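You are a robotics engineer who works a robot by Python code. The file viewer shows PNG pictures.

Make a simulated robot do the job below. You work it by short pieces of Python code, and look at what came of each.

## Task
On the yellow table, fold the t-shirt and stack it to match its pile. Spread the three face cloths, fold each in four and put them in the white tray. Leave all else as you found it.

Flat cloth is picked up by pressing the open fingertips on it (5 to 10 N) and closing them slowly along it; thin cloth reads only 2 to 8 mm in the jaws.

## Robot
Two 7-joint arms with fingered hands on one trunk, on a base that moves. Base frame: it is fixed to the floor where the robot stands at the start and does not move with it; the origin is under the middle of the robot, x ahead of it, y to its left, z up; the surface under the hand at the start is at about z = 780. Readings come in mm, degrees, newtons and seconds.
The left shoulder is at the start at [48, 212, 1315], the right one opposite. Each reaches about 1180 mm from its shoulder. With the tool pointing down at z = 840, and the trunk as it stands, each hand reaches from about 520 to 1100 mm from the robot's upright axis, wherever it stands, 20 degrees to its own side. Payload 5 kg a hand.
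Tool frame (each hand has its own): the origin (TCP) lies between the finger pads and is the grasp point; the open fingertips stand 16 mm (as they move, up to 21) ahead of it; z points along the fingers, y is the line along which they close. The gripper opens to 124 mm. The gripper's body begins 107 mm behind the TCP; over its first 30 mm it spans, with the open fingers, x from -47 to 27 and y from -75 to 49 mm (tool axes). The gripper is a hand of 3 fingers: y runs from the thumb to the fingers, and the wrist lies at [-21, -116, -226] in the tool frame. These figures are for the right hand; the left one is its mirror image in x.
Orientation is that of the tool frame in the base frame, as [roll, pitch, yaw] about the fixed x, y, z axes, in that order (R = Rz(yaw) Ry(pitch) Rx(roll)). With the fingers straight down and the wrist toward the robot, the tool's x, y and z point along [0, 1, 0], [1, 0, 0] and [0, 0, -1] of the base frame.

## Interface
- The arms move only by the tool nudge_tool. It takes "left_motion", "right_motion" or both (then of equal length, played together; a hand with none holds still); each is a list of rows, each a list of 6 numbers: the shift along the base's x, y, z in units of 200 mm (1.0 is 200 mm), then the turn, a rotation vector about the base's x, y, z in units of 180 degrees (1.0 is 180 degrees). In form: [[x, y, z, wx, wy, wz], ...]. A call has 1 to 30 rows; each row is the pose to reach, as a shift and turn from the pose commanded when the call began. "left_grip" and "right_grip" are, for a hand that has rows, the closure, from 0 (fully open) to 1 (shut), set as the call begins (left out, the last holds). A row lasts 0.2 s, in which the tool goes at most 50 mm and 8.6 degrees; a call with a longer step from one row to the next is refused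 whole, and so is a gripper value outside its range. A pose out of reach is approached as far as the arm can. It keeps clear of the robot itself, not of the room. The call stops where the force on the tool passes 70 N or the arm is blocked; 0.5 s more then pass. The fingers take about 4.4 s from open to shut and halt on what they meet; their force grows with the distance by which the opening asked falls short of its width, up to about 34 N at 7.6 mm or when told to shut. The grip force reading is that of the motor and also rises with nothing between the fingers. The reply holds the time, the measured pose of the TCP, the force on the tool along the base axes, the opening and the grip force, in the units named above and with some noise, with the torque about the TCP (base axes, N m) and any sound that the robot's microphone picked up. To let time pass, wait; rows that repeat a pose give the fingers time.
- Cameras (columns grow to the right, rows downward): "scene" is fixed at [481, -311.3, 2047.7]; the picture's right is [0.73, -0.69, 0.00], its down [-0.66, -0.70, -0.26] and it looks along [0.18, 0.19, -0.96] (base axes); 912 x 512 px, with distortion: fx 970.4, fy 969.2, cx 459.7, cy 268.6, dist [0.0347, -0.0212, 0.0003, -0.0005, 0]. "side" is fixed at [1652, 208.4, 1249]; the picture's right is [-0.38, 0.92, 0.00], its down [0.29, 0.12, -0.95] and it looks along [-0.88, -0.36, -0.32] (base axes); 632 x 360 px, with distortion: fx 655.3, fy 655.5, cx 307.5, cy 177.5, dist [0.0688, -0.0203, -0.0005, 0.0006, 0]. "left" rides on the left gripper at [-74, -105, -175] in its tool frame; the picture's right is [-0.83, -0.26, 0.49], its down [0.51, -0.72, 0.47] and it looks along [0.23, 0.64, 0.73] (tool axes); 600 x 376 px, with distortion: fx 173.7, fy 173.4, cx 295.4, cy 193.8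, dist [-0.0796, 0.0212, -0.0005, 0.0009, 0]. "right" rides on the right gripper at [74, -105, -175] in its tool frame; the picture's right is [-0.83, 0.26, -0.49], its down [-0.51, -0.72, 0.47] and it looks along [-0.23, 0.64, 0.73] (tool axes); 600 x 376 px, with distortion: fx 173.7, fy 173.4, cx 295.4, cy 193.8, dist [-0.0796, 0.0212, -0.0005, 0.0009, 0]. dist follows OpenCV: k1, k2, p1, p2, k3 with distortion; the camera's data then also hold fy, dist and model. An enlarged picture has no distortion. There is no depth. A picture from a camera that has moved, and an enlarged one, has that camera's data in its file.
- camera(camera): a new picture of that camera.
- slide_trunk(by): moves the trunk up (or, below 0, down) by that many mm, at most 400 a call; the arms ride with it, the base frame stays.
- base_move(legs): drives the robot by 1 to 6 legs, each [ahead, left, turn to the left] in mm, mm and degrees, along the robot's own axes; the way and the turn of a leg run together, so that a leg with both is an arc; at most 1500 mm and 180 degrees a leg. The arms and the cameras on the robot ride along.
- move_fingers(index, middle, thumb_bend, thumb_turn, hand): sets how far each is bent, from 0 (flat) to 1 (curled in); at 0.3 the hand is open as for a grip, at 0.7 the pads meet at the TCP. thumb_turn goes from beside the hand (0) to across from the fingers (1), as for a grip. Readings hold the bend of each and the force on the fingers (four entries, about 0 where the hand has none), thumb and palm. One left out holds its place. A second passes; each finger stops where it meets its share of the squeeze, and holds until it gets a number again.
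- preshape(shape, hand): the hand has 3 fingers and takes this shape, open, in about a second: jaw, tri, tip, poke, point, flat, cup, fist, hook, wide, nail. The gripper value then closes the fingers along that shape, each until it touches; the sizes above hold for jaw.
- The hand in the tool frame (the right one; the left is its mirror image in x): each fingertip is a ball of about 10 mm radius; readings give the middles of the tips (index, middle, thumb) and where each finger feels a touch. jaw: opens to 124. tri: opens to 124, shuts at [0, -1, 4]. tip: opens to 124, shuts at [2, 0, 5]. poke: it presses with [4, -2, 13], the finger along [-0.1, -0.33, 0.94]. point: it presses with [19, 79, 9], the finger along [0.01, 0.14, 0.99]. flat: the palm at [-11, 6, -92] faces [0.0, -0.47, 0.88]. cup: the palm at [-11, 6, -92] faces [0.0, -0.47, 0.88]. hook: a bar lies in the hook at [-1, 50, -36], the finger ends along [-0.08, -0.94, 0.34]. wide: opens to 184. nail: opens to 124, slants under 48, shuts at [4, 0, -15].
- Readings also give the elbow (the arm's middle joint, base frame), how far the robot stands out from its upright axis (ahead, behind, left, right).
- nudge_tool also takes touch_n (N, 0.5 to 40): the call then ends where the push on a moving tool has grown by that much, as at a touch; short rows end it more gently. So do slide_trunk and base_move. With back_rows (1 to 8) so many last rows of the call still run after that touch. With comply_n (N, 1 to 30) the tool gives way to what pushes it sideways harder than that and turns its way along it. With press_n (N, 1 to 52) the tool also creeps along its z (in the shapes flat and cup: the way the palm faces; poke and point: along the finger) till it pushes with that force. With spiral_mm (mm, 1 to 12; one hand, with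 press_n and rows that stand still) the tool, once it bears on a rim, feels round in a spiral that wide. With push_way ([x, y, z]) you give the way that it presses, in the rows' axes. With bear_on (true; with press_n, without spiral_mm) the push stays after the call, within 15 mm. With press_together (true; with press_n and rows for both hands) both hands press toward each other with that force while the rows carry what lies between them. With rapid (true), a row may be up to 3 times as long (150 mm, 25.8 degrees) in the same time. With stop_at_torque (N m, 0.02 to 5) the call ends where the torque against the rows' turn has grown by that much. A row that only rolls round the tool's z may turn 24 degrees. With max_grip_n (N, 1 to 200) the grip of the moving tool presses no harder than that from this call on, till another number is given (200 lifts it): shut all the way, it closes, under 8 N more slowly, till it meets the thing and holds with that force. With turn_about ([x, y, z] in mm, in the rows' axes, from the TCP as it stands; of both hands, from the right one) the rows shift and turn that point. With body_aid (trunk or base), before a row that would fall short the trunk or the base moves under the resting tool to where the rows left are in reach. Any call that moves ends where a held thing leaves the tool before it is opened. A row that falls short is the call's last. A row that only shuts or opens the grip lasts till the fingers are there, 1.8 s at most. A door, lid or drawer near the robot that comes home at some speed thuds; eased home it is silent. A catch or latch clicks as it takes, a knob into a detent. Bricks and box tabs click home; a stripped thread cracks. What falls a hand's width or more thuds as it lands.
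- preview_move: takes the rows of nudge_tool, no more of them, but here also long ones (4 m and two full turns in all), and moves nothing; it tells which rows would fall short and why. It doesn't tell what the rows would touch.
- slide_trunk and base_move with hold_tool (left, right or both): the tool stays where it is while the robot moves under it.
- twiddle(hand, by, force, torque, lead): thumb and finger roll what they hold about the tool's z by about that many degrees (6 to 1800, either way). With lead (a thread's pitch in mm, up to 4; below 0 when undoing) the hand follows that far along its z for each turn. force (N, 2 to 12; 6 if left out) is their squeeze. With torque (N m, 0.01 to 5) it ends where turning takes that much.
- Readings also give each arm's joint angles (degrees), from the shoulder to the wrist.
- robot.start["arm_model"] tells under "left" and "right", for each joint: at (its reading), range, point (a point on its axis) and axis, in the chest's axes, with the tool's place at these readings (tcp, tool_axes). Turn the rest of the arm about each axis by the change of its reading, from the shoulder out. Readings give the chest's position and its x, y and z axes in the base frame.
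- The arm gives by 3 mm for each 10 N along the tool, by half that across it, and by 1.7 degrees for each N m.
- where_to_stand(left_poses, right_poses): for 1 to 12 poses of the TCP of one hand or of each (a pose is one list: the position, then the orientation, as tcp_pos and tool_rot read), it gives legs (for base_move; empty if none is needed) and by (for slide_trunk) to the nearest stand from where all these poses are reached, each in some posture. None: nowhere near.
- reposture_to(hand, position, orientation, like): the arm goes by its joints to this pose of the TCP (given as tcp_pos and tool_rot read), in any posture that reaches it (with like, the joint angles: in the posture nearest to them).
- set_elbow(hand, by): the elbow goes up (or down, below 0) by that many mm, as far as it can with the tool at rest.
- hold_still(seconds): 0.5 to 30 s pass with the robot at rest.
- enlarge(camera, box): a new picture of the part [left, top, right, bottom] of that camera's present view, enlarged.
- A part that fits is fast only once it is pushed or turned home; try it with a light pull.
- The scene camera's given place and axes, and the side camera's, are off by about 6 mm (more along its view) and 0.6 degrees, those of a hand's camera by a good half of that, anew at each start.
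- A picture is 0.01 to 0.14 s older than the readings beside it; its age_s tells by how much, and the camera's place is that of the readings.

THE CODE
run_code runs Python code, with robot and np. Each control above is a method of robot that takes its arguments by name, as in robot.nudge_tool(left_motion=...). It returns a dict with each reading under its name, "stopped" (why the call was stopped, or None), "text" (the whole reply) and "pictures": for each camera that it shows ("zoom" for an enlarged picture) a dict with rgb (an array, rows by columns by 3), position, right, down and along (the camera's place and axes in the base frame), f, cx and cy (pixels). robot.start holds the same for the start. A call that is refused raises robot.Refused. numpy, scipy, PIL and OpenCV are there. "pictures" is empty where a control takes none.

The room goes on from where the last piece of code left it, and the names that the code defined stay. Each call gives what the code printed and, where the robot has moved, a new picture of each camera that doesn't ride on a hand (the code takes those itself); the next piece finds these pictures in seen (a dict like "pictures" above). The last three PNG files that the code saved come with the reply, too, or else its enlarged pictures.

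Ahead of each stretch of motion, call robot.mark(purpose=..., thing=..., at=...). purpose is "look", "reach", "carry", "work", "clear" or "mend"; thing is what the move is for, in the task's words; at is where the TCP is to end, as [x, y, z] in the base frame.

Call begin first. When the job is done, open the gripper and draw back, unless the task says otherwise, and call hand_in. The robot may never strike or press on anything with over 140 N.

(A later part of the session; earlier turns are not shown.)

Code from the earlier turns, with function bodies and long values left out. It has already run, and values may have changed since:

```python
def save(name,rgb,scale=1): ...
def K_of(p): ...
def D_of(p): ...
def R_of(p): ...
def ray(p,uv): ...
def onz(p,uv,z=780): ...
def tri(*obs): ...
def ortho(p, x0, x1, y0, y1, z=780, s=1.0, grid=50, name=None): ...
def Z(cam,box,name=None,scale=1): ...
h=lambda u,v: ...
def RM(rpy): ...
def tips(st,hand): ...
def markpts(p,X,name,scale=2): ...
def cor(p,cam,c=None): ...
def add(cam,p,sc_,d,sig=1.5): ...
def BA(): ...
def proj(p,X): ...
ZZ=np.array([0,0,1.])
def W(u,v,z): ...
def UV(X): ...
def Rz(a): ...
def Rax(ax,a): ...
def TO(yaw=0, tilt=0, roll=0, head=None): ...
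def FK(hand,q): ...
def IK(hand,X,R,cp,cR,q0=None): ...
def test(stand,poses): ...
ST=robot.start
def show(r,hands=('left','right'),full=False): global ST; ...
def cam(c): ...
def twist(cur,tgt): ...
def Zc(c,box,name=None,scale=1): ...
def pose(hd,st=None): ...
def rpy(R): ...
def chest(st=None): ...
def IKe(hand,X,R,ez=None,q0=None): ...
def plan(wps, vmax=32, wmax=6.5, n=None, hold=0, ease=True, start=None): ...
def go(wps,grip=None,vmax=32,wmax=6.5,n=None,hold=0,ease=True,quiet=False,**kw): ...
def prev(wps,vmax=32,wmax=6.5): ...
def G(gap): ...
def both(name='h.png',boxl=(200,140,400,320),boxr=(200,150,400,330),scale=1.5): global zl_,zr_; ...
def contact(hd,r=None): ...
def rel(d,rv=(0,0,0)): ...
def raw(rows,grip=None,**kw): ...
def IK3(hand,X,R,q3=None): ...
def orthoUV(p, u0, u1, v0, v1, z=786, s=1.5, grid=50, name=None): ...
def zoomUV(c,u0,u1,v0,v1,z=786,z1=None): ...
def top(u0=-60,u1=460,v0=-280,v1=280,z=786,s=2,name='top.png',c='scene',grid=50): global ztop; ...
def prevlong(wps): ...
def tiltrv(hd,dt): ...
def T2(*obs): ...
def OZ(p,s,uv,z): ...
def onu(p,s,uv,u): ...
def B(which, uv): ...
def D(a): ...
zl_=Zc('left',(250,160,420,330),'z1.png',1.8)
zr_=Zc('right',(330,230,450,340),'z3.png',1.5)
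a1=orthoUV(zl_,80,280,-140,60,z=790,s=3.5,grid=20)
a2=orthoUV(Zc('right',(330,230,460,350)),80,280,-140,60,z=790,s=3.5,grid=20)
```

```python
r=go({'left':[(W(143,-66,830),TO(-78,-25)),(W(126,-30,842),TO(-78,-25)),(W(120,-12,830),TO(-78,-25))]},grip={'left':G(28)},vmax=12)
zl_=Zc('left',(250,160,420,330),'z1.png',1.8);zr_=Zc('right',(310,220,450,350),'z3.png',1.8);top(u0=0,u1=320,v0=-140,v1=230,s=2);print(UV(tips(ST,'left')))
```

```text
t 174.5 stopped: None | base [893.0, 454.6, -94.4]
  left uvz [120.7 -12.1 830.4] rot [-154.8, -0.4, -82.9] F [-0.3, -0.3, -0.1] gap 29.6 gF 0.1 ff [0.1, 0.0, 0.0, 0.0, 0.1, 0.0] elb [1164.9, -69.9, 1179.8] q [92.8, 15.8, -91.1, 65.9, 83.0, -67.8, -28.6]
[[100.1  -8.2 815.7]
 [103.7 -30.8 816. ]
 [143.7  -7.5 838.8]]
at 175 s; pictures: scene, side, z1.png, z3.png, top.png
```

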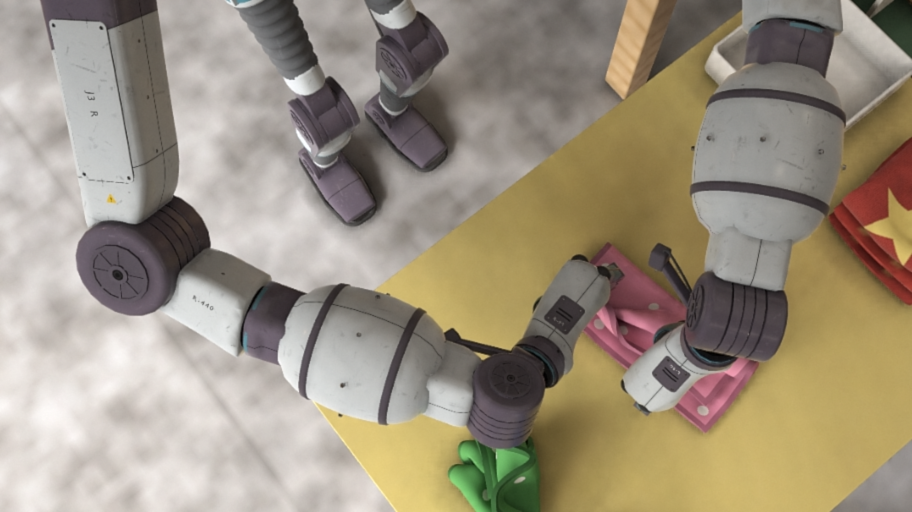

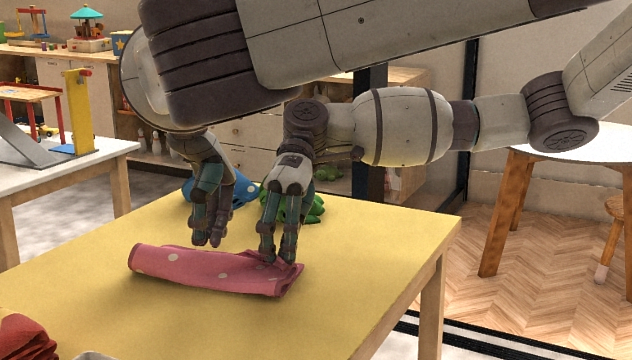

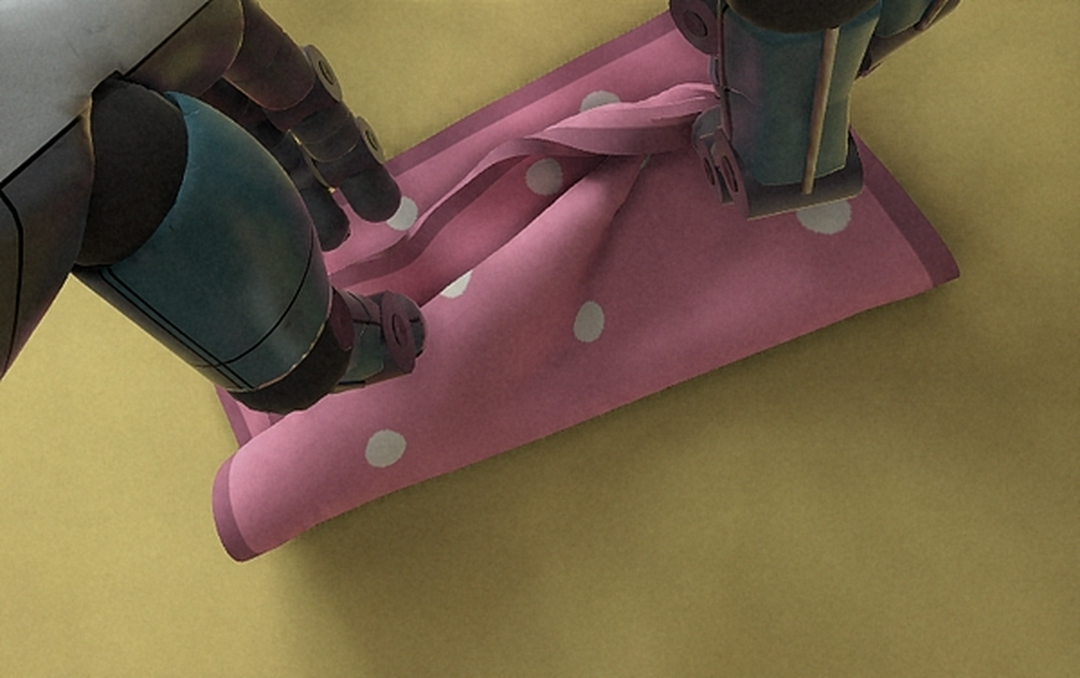

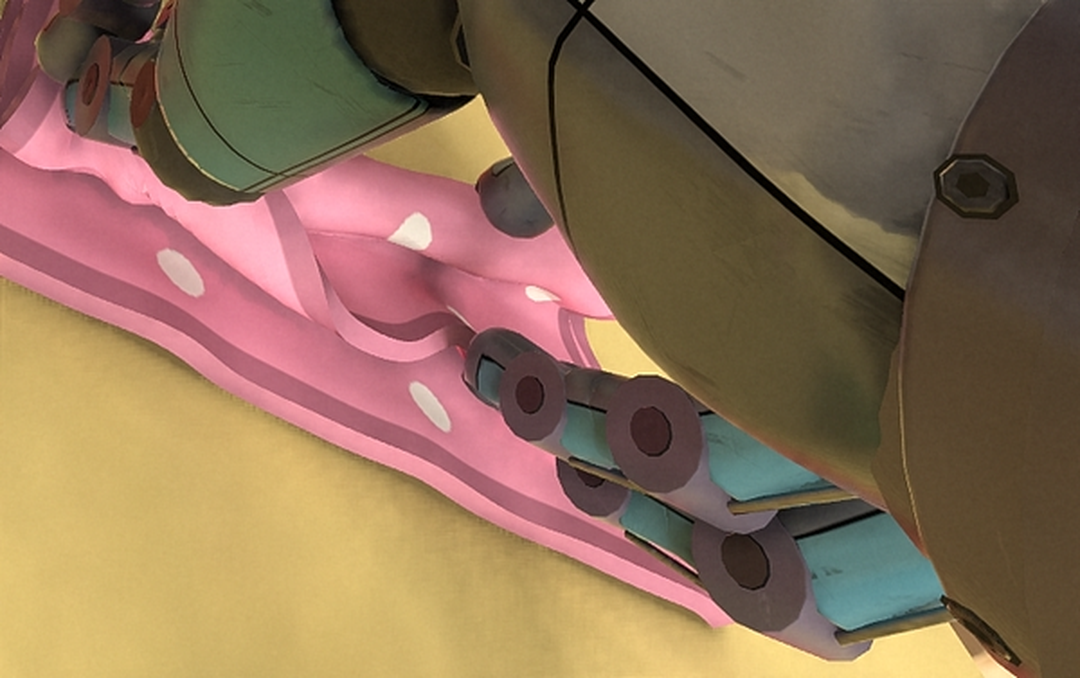

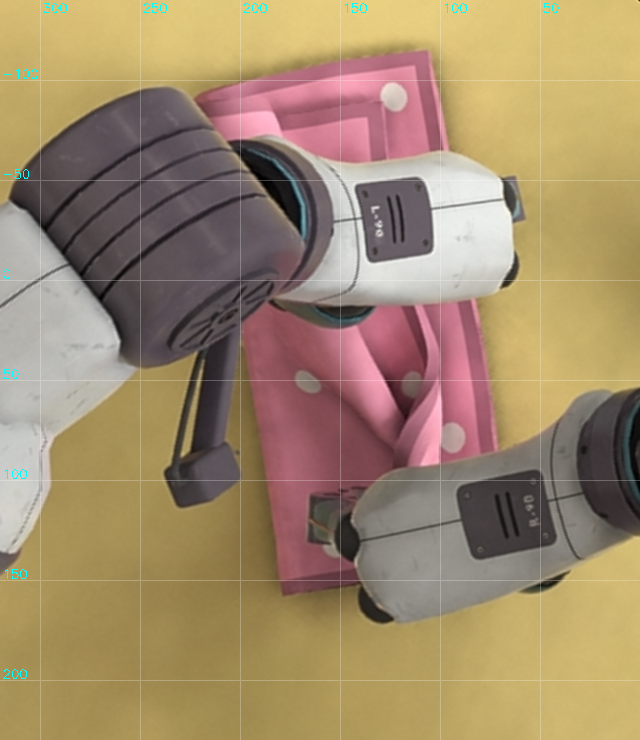

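```python
r=go({'left':[(W(123,-7,819),TO(-78,-25)),(W(128,-6,815),TO(-78,-25))]},n=4)
a=D(12)
r=raw({'left':[rel((a*11-ZZ*4.5)*min(1,(i+1)/5)) for i in range(8)]},grip={'left':1})
print(UV(tips(ST,'left')))
zl_=Zc('left',(250,160,420,330),'z1.png',1.8);zr_=Zc('right',(330,230,440,340),'z3.png',1.8)
```

```text
t 175.8 stopped: None | base [893.0, 454.6, -94.4]
  left uvz [127.4  -6.3 814.4] rot [-155.2, 0.1, -82.8] F [-0.6, -0.2, -0.2] gap 29.6 gF 0.0 ff [0.1, 0.0, 0.0, 0.0, 0.0, 0.0] elb [1171.8, -66.1, 1170.2] q [91.5, 16.6, -91.0, 66.3, 82.6, -67.0, -29.0]
t 177.9 stopped: None | base [893.0, 454.6, -94.4]
  left uvz [138.7  -4.1 809.7] rot [-155.2, 0.1, -82.8] F [-0.6, -0.2, 0.0] gap 0.0 gF 33.7 ff [0.0, 0.0, 0.0, 0.0, 0.0, 0.0] elb [1180.9, -64.1, 1170.9] q [91.3, 17.6, -91.7, 66.9, 83.0, -66.2, -29.4]
[[134.    4.5 802.3]
 [141.7 -18.8 806.2]
 [140.7  -6.3 808.3]]
at 178 s; pictures: scene, side, z1.png, z3.png
```

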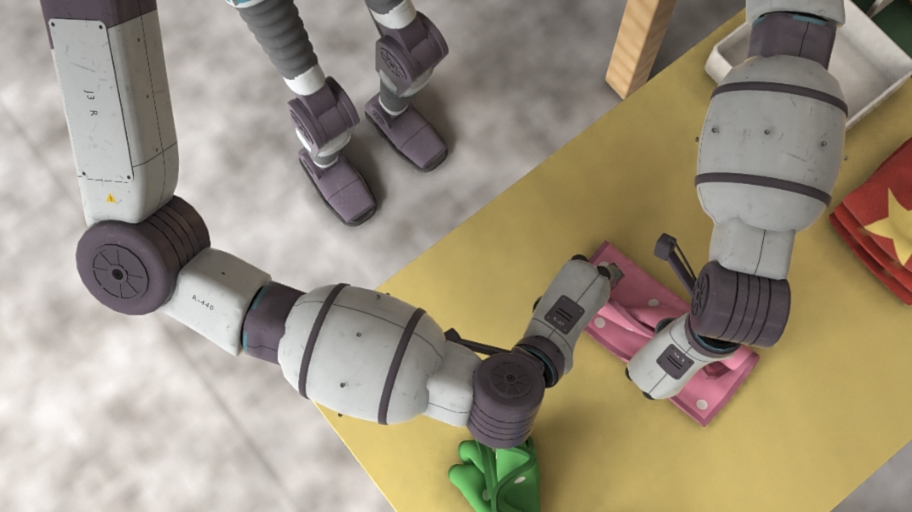

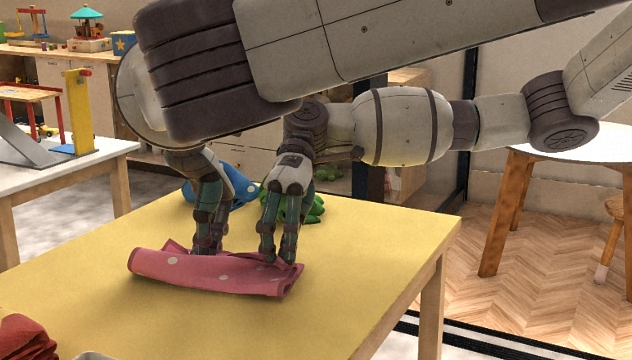

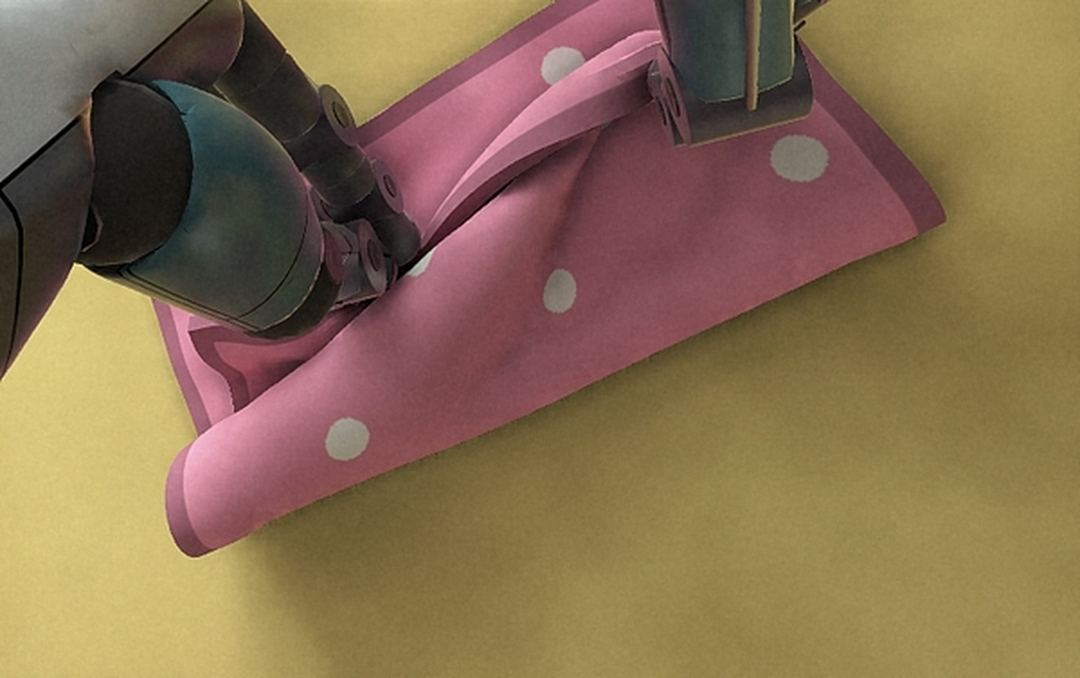

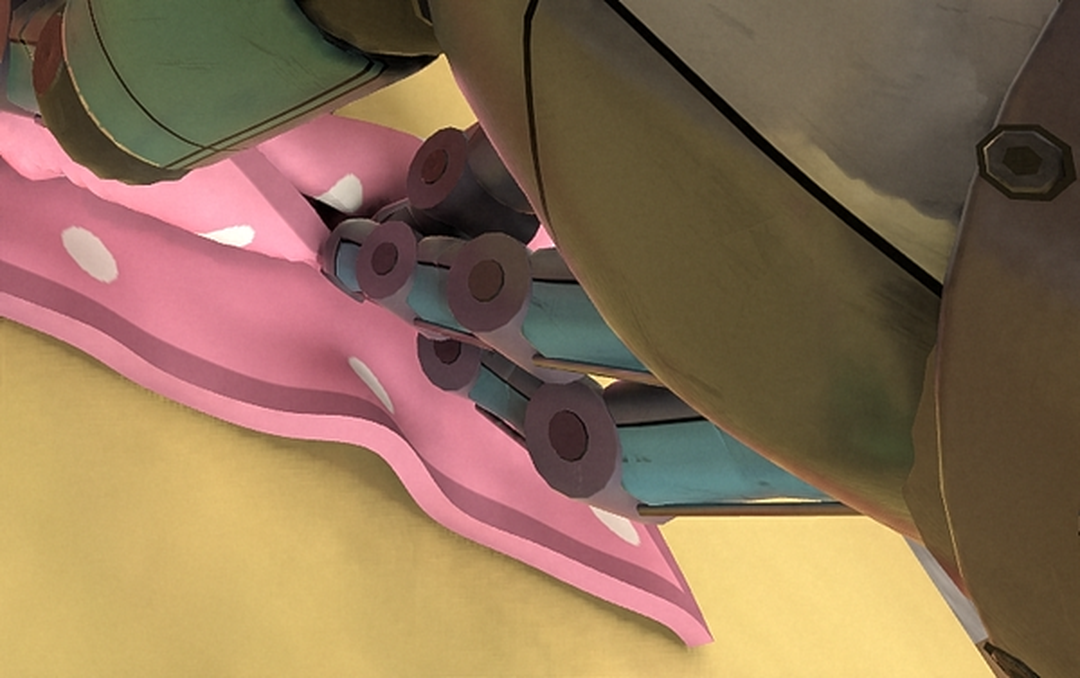

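```python
r=go({'left':[(W(134,-7,826),TO(-78,-26)),(W(116,-19,831),TO(-79,-30)),(W(104,-24,826),TO(-80,-33))]},vmax=9)
zl_=Zc('left',(240,160,440,340),'z1.png',1.8);zr_=Zc('right',(250,200,450,350),'z3.png',1.8);top(u0=0,u1=320,v0=-140,v1=230,s=2);
```

```text
t 180.1 stopped: None | base [893.0, 454.6, -94.4]
  left uvz [104.1 -23.5 826.5] rot [-147.1, -0.1, -85.0] F [-0.3, -0.1, 0.1] gap 0.0 gF 2.9 ff [0.0, 0.1, 0.0, 0.1, 0.1, 0.0] elb [1102.0, -73.9, 1185.1] q [93.6, 8.2, -93.3, 56.2, 82.1, -73.4, -31.5]
at 180 s; pictures: scene, side, z1.png, z3.png, top.png
```

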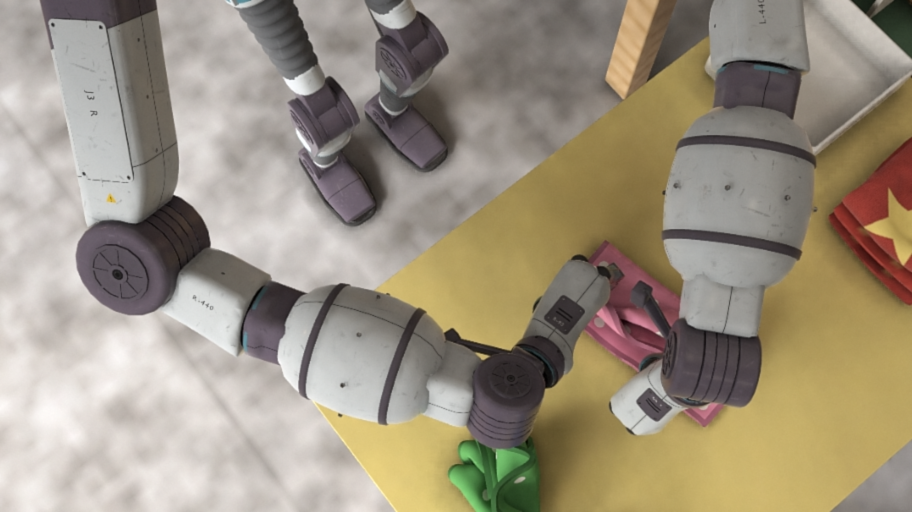

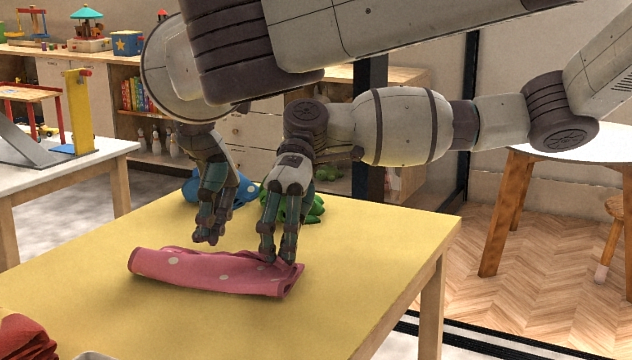

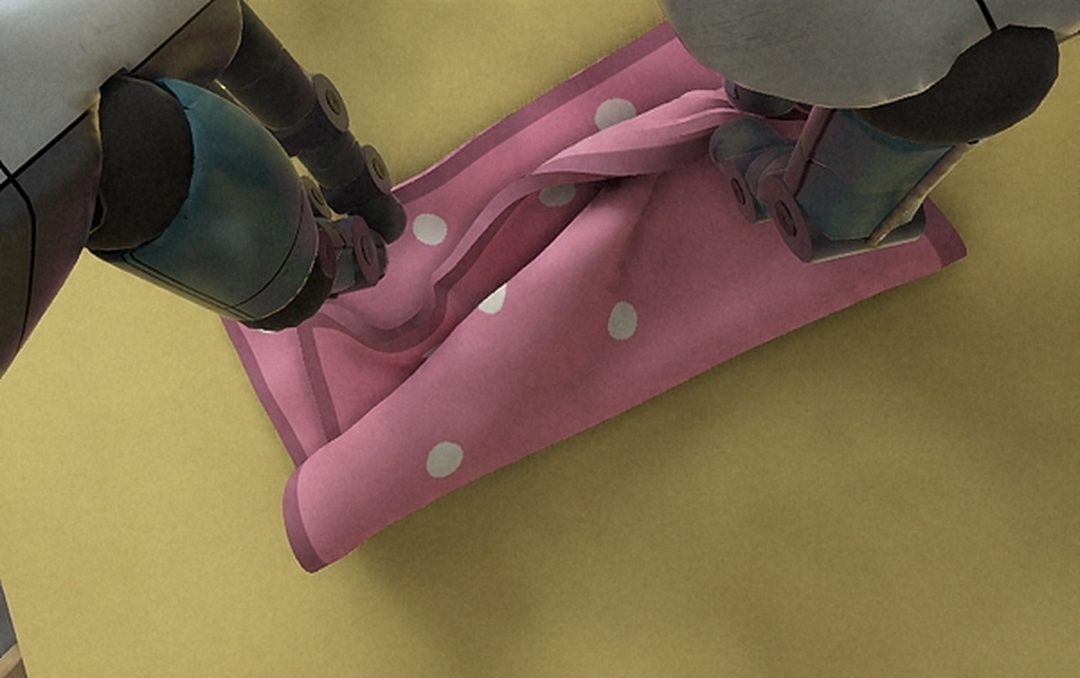

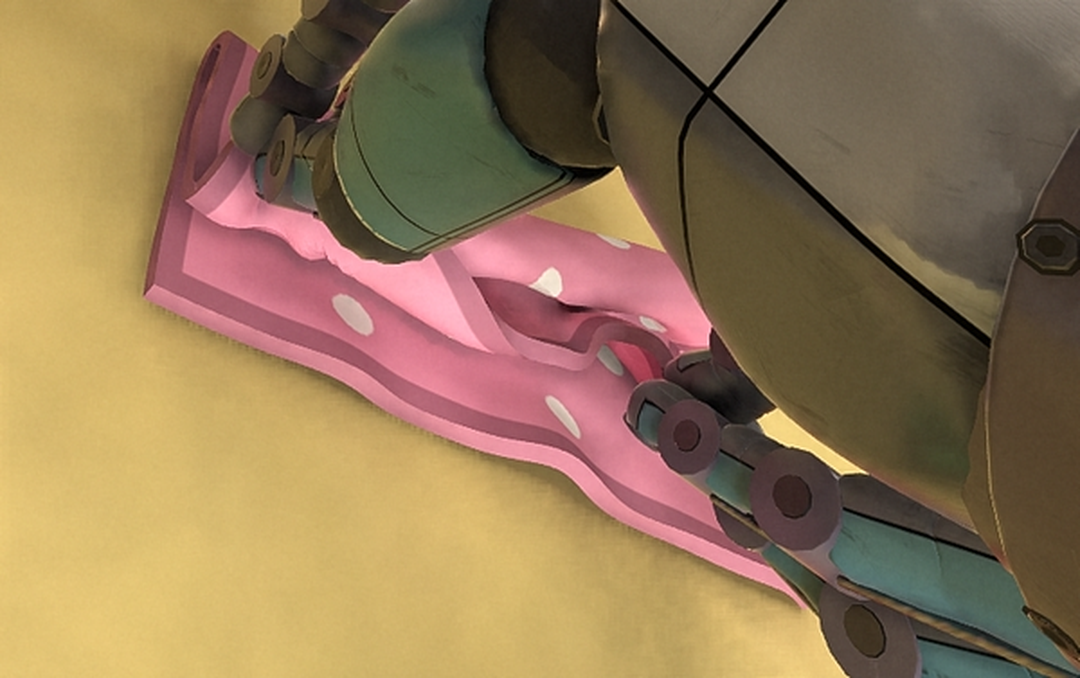

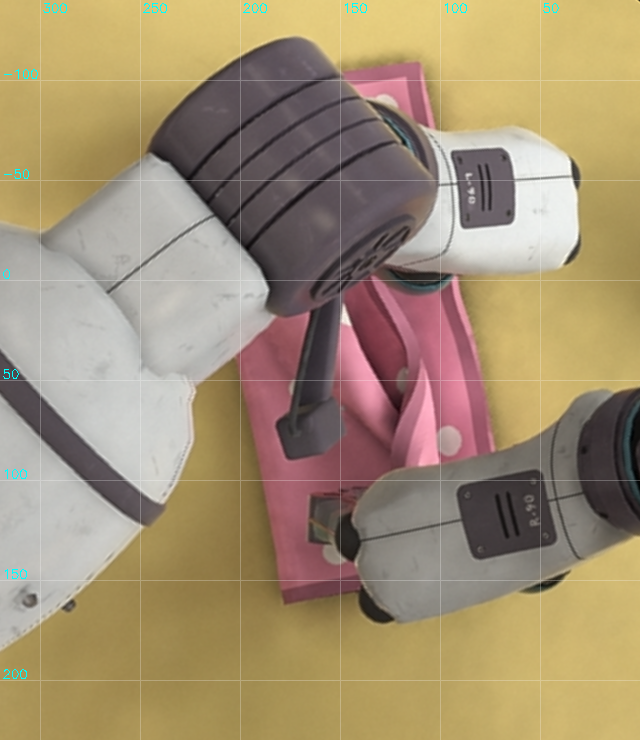

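```python
r=go({'left':[(W(100,-45,838),TO(-80,-40))],'right':[(W(104,138,885),TO(102,22))]},grip={'left':G(34)},n=8)
zl_=Zc('left',(240,130,460,340),'z1.png',1.8);zr_=Zc('right',(250,220,450,376),'z3.png',1.8);zd=Zc('side',[110,200,330,325],'z2.png',1.5)
```

```text
t 182.1 stopped: None | base [893.0, 454.6, -94.4]
  left uvz [100.3 -45.2 837.6] rot [-140.3, 0.1, -84.8] F [-0.4, -0.2, -0.3] gap 36.8 gF 0.1 ff [0.0, 0.0, 0.0, 0.0, 0.0, 0.1] elb [1040.0, -71.9, 1193.1] q [94.8, 0.8, -94.7, 44.0, 81.7, -78.6, -35.4]
  right uvz [103.8 138.  884.5] rot [157.8, 0.0, 96.8] F [-0.1, 0.0, -0.3] gap 0.0 gF 34.1 ff [0.1, 0.0, 0.1, 0.1, 0.0, 0.1] elb [404.1, 167.7, 1015.9] q [57.9, 35.7, -46.3, 92.2, 104.7, -71.5, -69.2]
at 182 s; pictures: scene, side, z1.png, z3.png, z2.png
```

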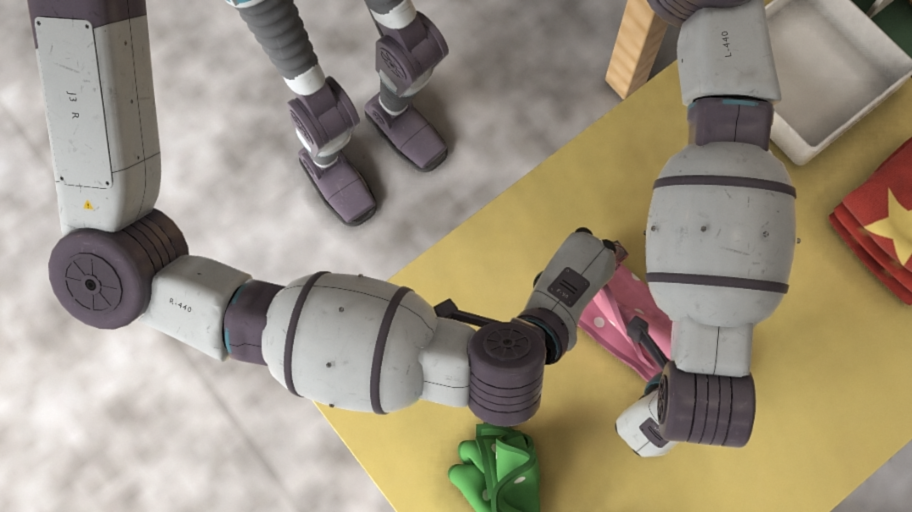

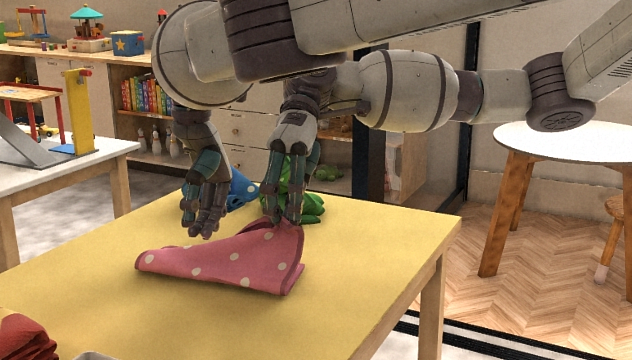

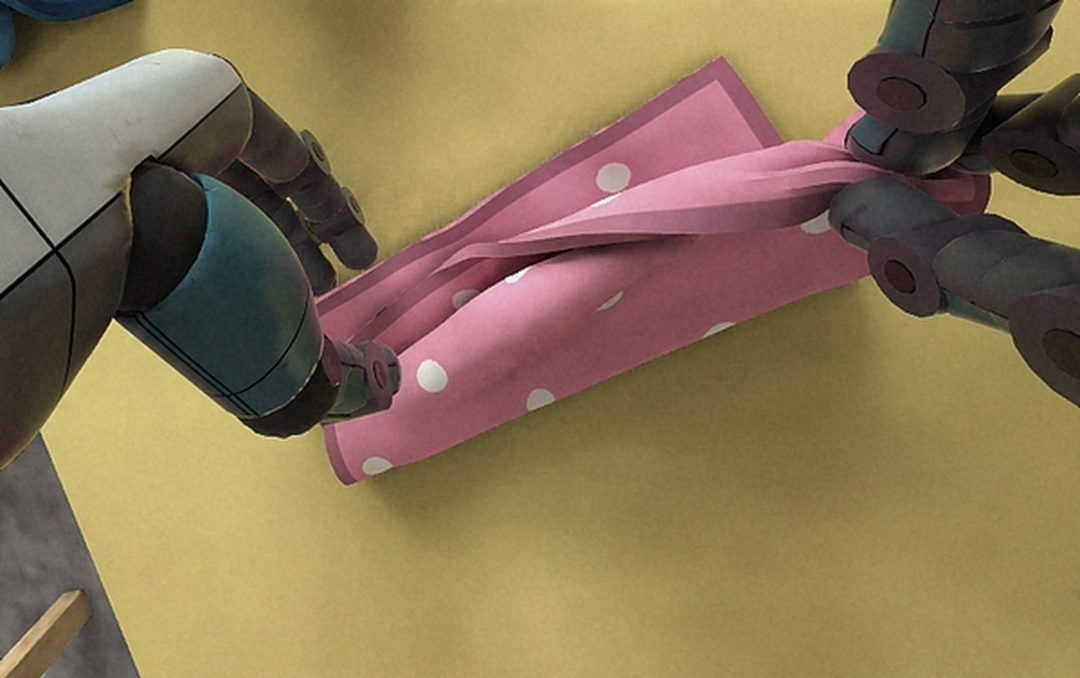

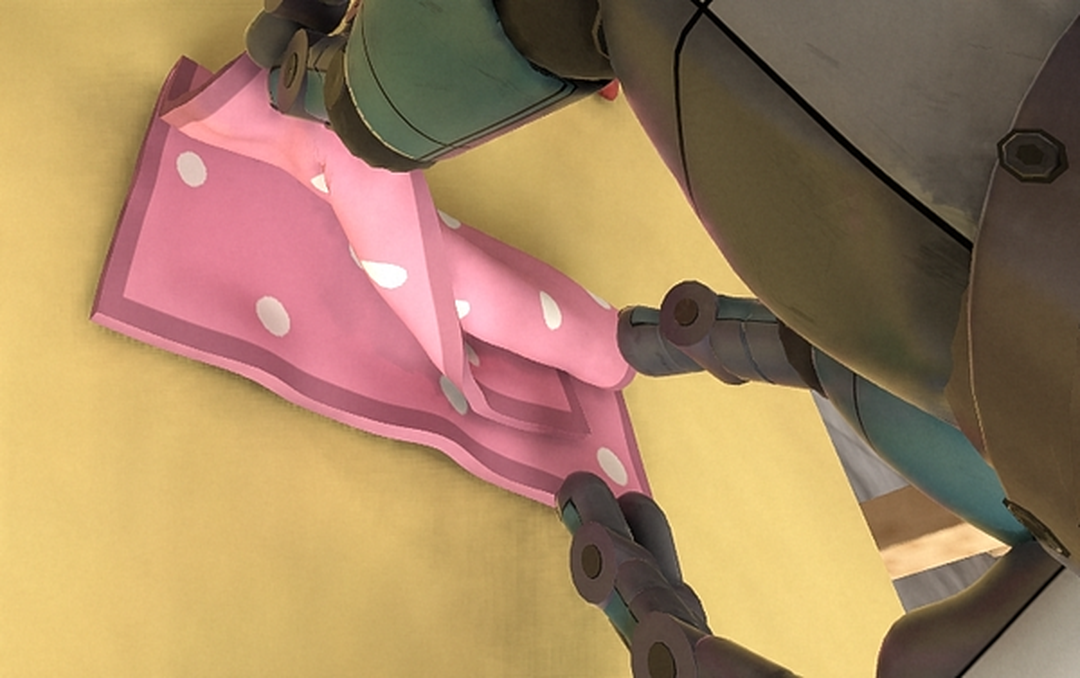

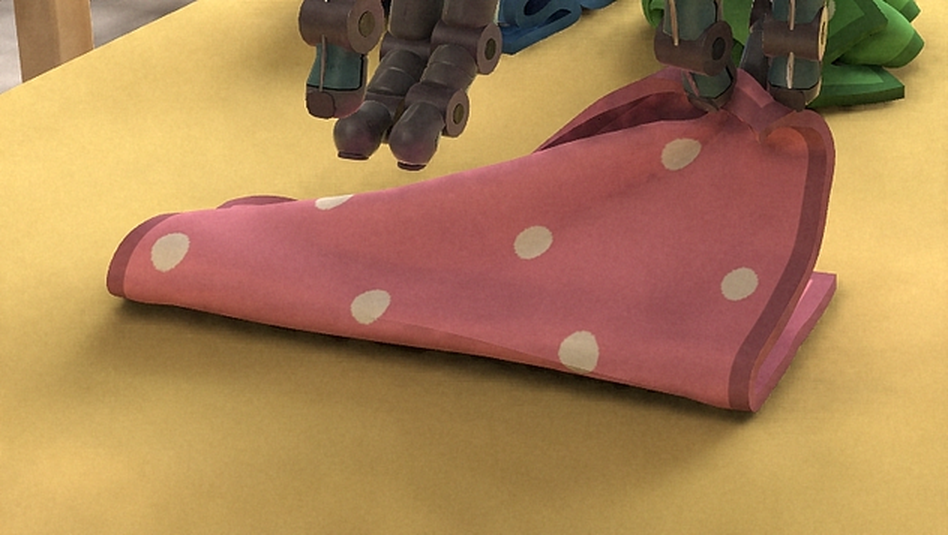

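```python
import time
both()
top(-60,420,-250,300,786,2)
s_=cam('side'); save('side.png',s_['rgb'],2)
```

```text
at 182 s; pictures: h.png, top.png, side.png
```

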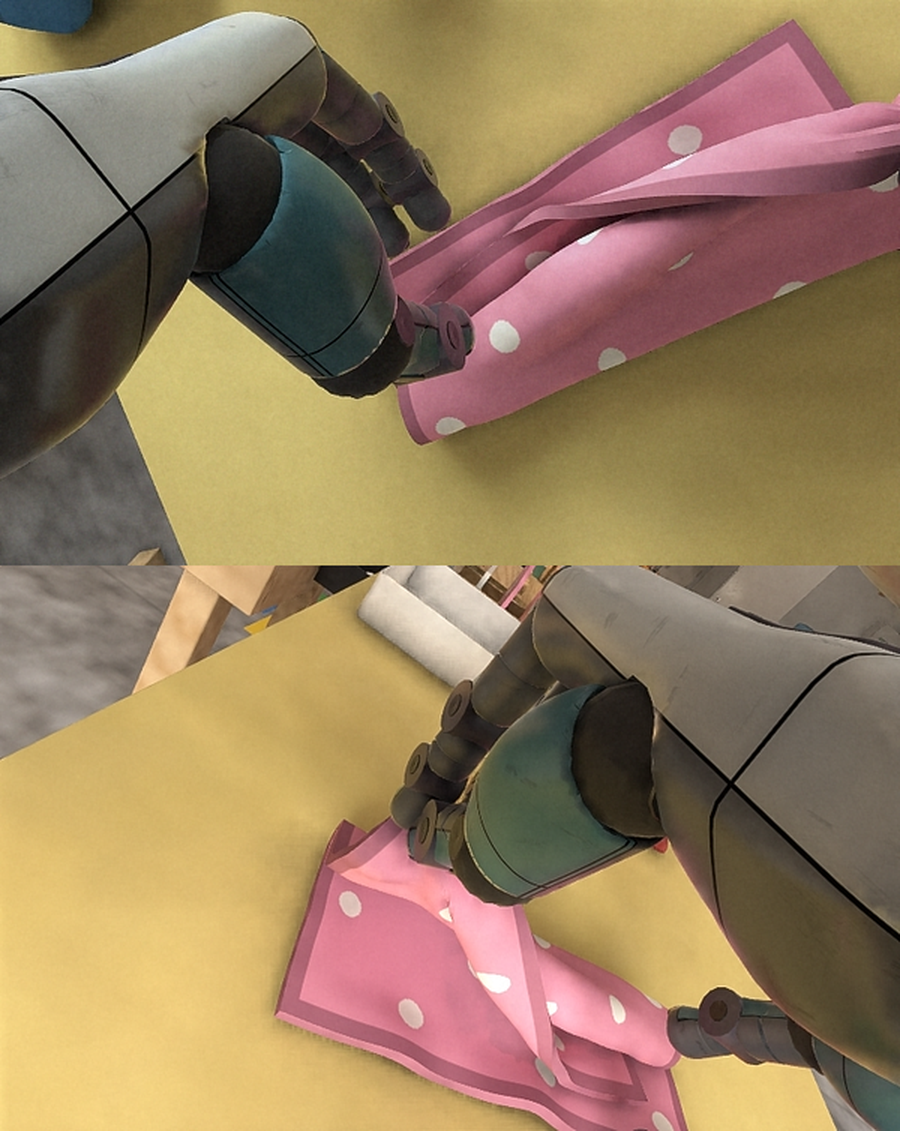

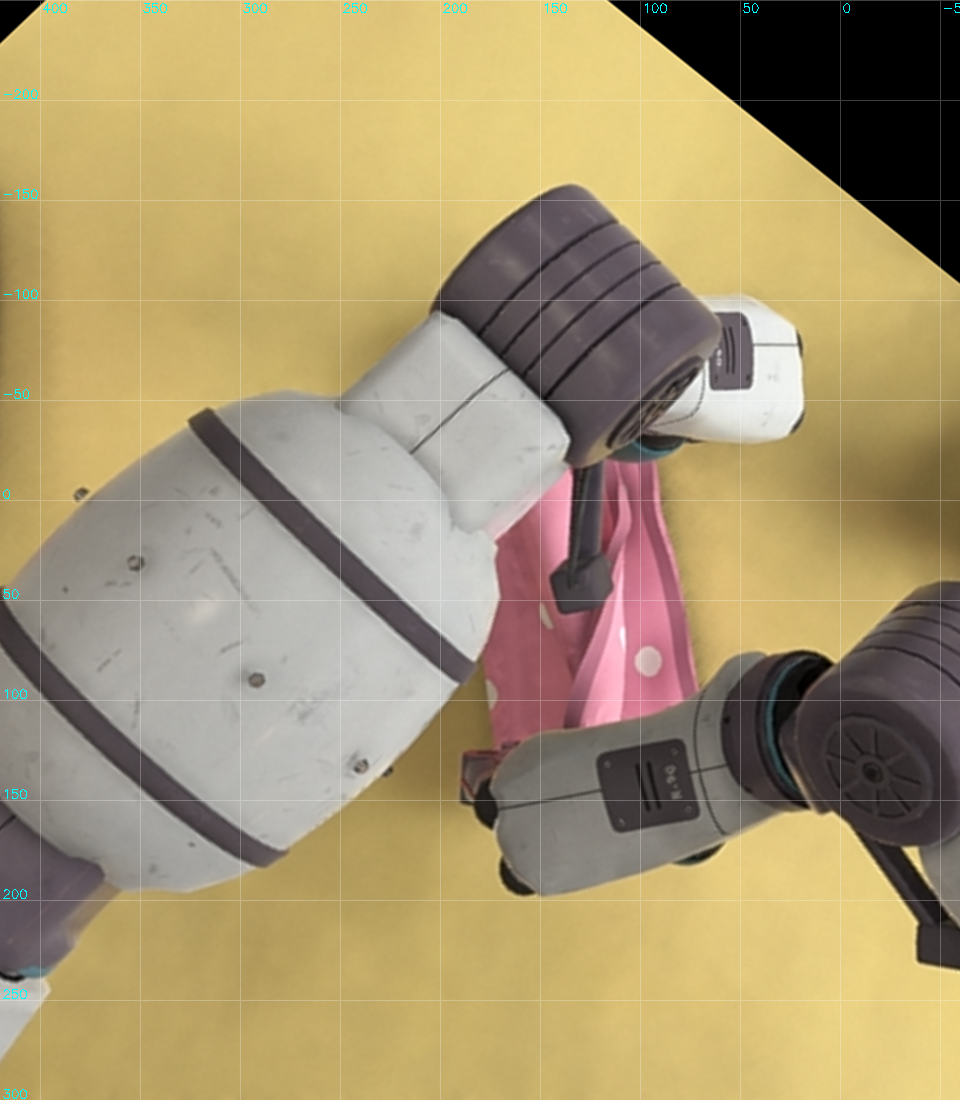

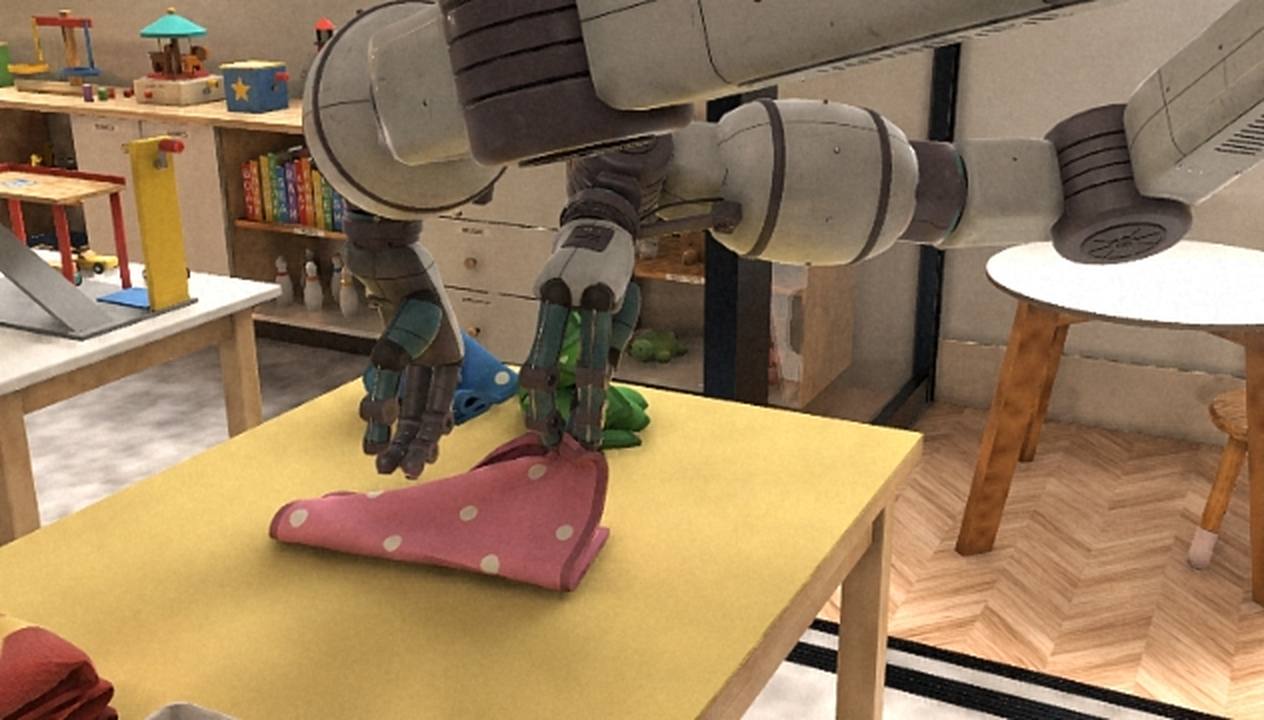

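```python
print(ST['left_joint angles'],ST['right_joint angles'])
print([ (j['range']) for j in robot.start['arm_model']['left']['joints']] if 'joints' in robot.start['arm_model']['left'] else robot.start['arm_model']['left'])
print('side cam uvz',UV(s_['position']))
print(ST['text'])
```

```text
[94.8, 0.8, -94.7, 44.0, 81.7, -78.6, -35.4] [57.9, 35.7, -46.3, 92.2, 104.7, -71.5, -69.2]
{'at': [50.4, 23.38, -26.43, 108.72, 17.83, -92.27, 31.27], 'range': [[-66.0, 170.0], [-23.0, 147.0], [-147.0, 147.0], [2.0, 144.0], [-164.0, 164.0], [-115.0, 115.0], [-172.0, 172.0]], 'point': [[20.0, 127.9, 0.0], [20.0, 211.7, 0.0], [121.5, 268.7, -84.0], [383.7, 386.9, -259.2], [478.5, 323.0, -168.6], [611.3, 168.5, 52.0], [657.1, 168.6, 21.5]], 'axis': [[0.0, -1.0, 0.0], [0.6374, 0.0, 0.7705], [-0.7073, -0.3968, 0.5851], [-0.0099, -0.822, -0.5695], [-0.4425, 0.5143, -0.7346], [-0.284, -0.8574, -0.4292], [-0.8324, -0.0016, 0.5542]], 'slides': [False, False, False, False, False, False, False], 'tcp': [795.4, 147.4, -122.3], 'tool_axes': [[-0.0042, 1.0, -0.0033], [0.9435, 0.005, 0.3313], [0.3313, -0.0017, -0.9435]]}
side cam uvz [ 906.3  587.8 1250.8]
clock: 182.1
left_tcp_pos: [793.8, -353.3, 837.6]
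left_tool_rot: [-140.3, 0.1, -84.8]
left_force: [-0.4, -0.2, -0.3]
left_moment: [0.04, -0.07, 0.0]
left_finger_gap: 36.8
left_gripper_force: 0.1
left_shape: jaw
left_bend: [0.59, 0.6, 0.57, 1.0]
left_finger forces: [0.0, 0.0, 0.0, 0.0, 0.0, 0.1]
left_fingertips: [[-9.2, 27.1, 5.5], [15.4, 25.9, 3.2], [0.2, -29.5, 2.4]]
left_joint angles: [94.8, 0.8, -94.7, 44.0, 81.7, -78.6, -35.4]
left_elbow: [1040.0, -71.9, 1193.1]
right_tcp_pos: [813.1, -171.0, 884.5]
right_tool_rot: [157.8, 0.0, 96.8]
right_force: [-0.1, 0.0, -0.3]
right_moment: [0.0, -0.04, 0.0]
right_finger_gap: 0.0
right_gripper_force: 34.1
right_shape: jaw
right_bend: [0.72, 0.7, 0.71, 1.0]
right_finger forces: [0.1, 0.0, 0.1, 0.1, 0.0, 0.1]
right_fingertips: [[9.3, 0.2, 4.2], [-18.6, 4.4, 5.5], [-2.2, -8.0, 2.1]]
right_joint angles: [57.9, 35.7, -46.3, 92.2, 104.7, -71.5, -69.2]
right_elbow: [404.1, 167.7, 1015.9]
left joints allow a turn about the tool's z of: [20.0, -30.0]
right joints allow a turn about the tool's z of: [140.0, -40.0]
trunk travel left (down, up): [-502.0, 62.0]
robot x, y, heading: [893.0, 454.6, -94.4]
stands out: [900.0, 260.0, 280.0, 570.0]
chest position: [895.4, 422.2, 1322.0]
chest axes: [[-0.0723, -0.9414, -0.3294], [0.9971, -0.0765, -0.0002], [-0.025, -0.3285, 0.9442]]
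at 182 s; pictures: none, as the robot has not moved
```

```python
for X,R in [(W(130,130,1120),TO(102,5)),(W(130,100,1120),TO(110,0)),(W(160,60,1120),TO(115,0)),(W(130,130,1080),TO(102,10,-20))]:
    IK3('right',X,R)
print()
for yaw in (-90,-70,-50):
  for tilt in (0,20):
    for roll in (0,-25,-45):
        print(yaw,tilt,roll,end=' ');IK3('left',W(150,50,900),TO(yaw,tilt,roll))
```

```text
right err 0.0 q [ 80.  31. -46. 101.  97. -88. -40.] elbow [-299.  333. 1130.] bulge [-124.  187. 1248.] wrist [   2.   81. 1335.]
right err 0.0 q [ 83.  26. -47.  93.  96. -97. -48.] elbow [-259.  308. 1140.] bulge [ -92.  153. 1259.] wrist [  28.   40. 1345.]
right err 0.0 q [  85.   19.  -47.   83.   94. -100.  -56.] elbow [-207.  284. 1152.] bulge [ -50.  114. 1264.] wrist [  64.   -8. 1345.]
right err 0.0 q [ 71.  40. -46. 114.  87. -68. -48.] elbow [-358.  393. 1098.] bulge [-168.  255. 1201.] wrist [ -31.  154. 1276.]

-90 0 0 left  err 0.0 q [ 97.  34. -95.  86. 108. -50. -50.] elbow [ 589.  316. 1224.] bulge [ 402.  149. 1167.] wrist [ 266.   29. 1126.]
-90 0 -25 left  err 0.0 q [ 96.  24. -95.  64. 129. -72. -54.] elbow [ 516.  283. 1209.] bulge [ 371.   82. 1143.] wrist [ 266.  -65. 1095.]
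-90 0 -45 left  err 0.0 q [ 93.  13. -94.  40. 138. -93. -54.] elbow [ 426.  266. 1179.] bulge [ 333.   40. 1101.] wrist [ 266. -124. 1044.]
-90 20 0 left  err 0.0 q [ 93.  39. -94.  84. 136. -42. -77.] elbow [ 621.  343. 1200.] bulge [ 456.  161. 1126.] wrist [ 336.   29. 1072.]
-90 20 -25 left  err 0.0 q [ 92.  27. -94.  61. 147. -71. -73.] elbow [ 537.  300. 1182.] bulge [ 414.   88. 1102.] wrist [ 326.  -65. 1044.]
-90 20 -45 left  err 0.0 q [ 89.  13. -93.  33. 152. -97. -70.] elbow [ 422.  274. 1152.] bulge [ 356.   43. 1062.] wrist [ 308. -124.  996.]
-70 0 0 left  err 0.0 q [ 96.  37. -95.  94.  90. -42. -18.] elbow [ 611.  330. 1222.] bulge [ 411.  179. 1166.] wrist [ 266.   70. 1126.]
-70 0 -25 left  err 0.0 q [ 95.  32. -95.  76. 124. -55. -36.] elbow [ 573.  310. 1210.] bulge [ 414.  120. 1144.] wrist [ 298.  -18. 1095.]
-70 0 -45 left  err 0.0 q [ 92.  25. -94.  58. 142. -71. -40.] elbow [ 523.  293. 1183.] bulge [ 405.   80. 1103.] wrist [ 319.  -74. 1044.]
-70 20 0 left  err 0.0 q [ 91.  44. -95.  96. 111. -23. -43.] elbow [ 654.  370. 1198.] bulge [ 467.  210. 1125.] wrist [ 332.   94. 1072.]
-70 20 -25 left  err 0.0 q [ 91.  37. -94.  77. 146. -48. -62.] elbow [ 607.  338. 1185.] bulge [ 460.  143. 1103.] wrist [ 354.    2. 1044.]
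-70 20 -45 left  err 0.0 q [ 88.  28. -92.  57. 157. -70. -61.] elbow [ 541.  311. 1155.] bulge [ 435.   96. 1063.] wrist [358. -60. 996.]
-50 0 0 left  err 0.0 q [ 95.  39. -95. 100.  66. -43.  18.] elbow [ 620.  337. 1218.] bulge [ 407.  204. 1164.] wrist [ 252.  108. 1126.]
-50 0 -25 left  err 0.0 q [ 94.  38. -95.  87. 110. -40.  -9.] elbow [ 617.  337. 1211.] bulge [ 440.  163. 1144.] wrist [ 312.   37. 1095.]
-50 0 -45 left  err 0.0 q [ 91.  35. -94.  74. 139. -49. -25.] elbow [ 597.  331. 1186.] bulge [ 454.  134. 1104.] wrist [ 351.   -9. 1044.]
-50 20 0 left  err 0.0 q [ 89.  45. -95. 105.  44. -22.  33.] elbow [ 666.  384. 1191.] bulge [ 457.  250. 1122.] wrist [ 306.  153. 1072.]
-50 20 -25 left  err 0.0 q [ 89.  43. -94.  91. 134. -24. -41.] elbow [ 653.  374. 1186.] bulge [ 482.  200. 1104.] wrist [ 358.   75. 1044.]
-50 20 -45 left  err 0.0 q [ 86.  38. -91.  76. 158. -44. -55.] elbow [ 619.  358. 1155.] bulge [ 482.  161. 1063.] wrist [383.  18. 996.]
at 182 s; pictures: none, as the robot has not moved
```

```python
robot.mark(purpose='mend',thing='pink face cloth: lift it so the lost corner hangs free',at=W(130,120,1100).tolist())
r=go({'right':[(W(108,136,930),TO(103,18)),(W(130,120,1100),TO(108,5))],
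      'left':[(W(120,-100,885),TO(-79,-28,-5)),(W(185,-110,950),TO(-72,5,-28))]},grip={'left':G(64)},vmax=24,hold=2)
pl=cam('left');pr=cam('right');ps=cam('side')
save('h.png',np.vstack([pl['rgb'],pr['rgb']]),1.6)
zs=Zc('side',(150,100,400,330),'zs.png',1.5)
```

```text
t 185.4 stopped: None | base [893.0, 454.6, -94.4]
  right uvz [ 129.8  120.1 1100.1] rot [175.1, 0.0, 103.1] F [0.2, -0.2, -0.5] gap 0.0 gF 34.1 ff [0.1, 0.0, 0.0, 0.0, 0.0, 0.1] elb [427.9, 52.2, 1142.0] q [82.1, 31.4, -51.2, 97.3, 101.0, -87.6, -47.7]
  left uvz [ 180.3 -109.6  948.4] rot [176.5, 26.2, -79.3] F [-1.0, -0.5, -0.1] gap 62.0 gF 0.0 ff [0.0, 0.0, 0.0, 0.0, 0.0, 0.1] elb [1053.9, -80.9, 1222.9] q [96.7, 2.3, -70.7, 7.8, 116.3, -88.4, -64.9]
at 186 s; pictures: scene, side, h.png, zs.png
```

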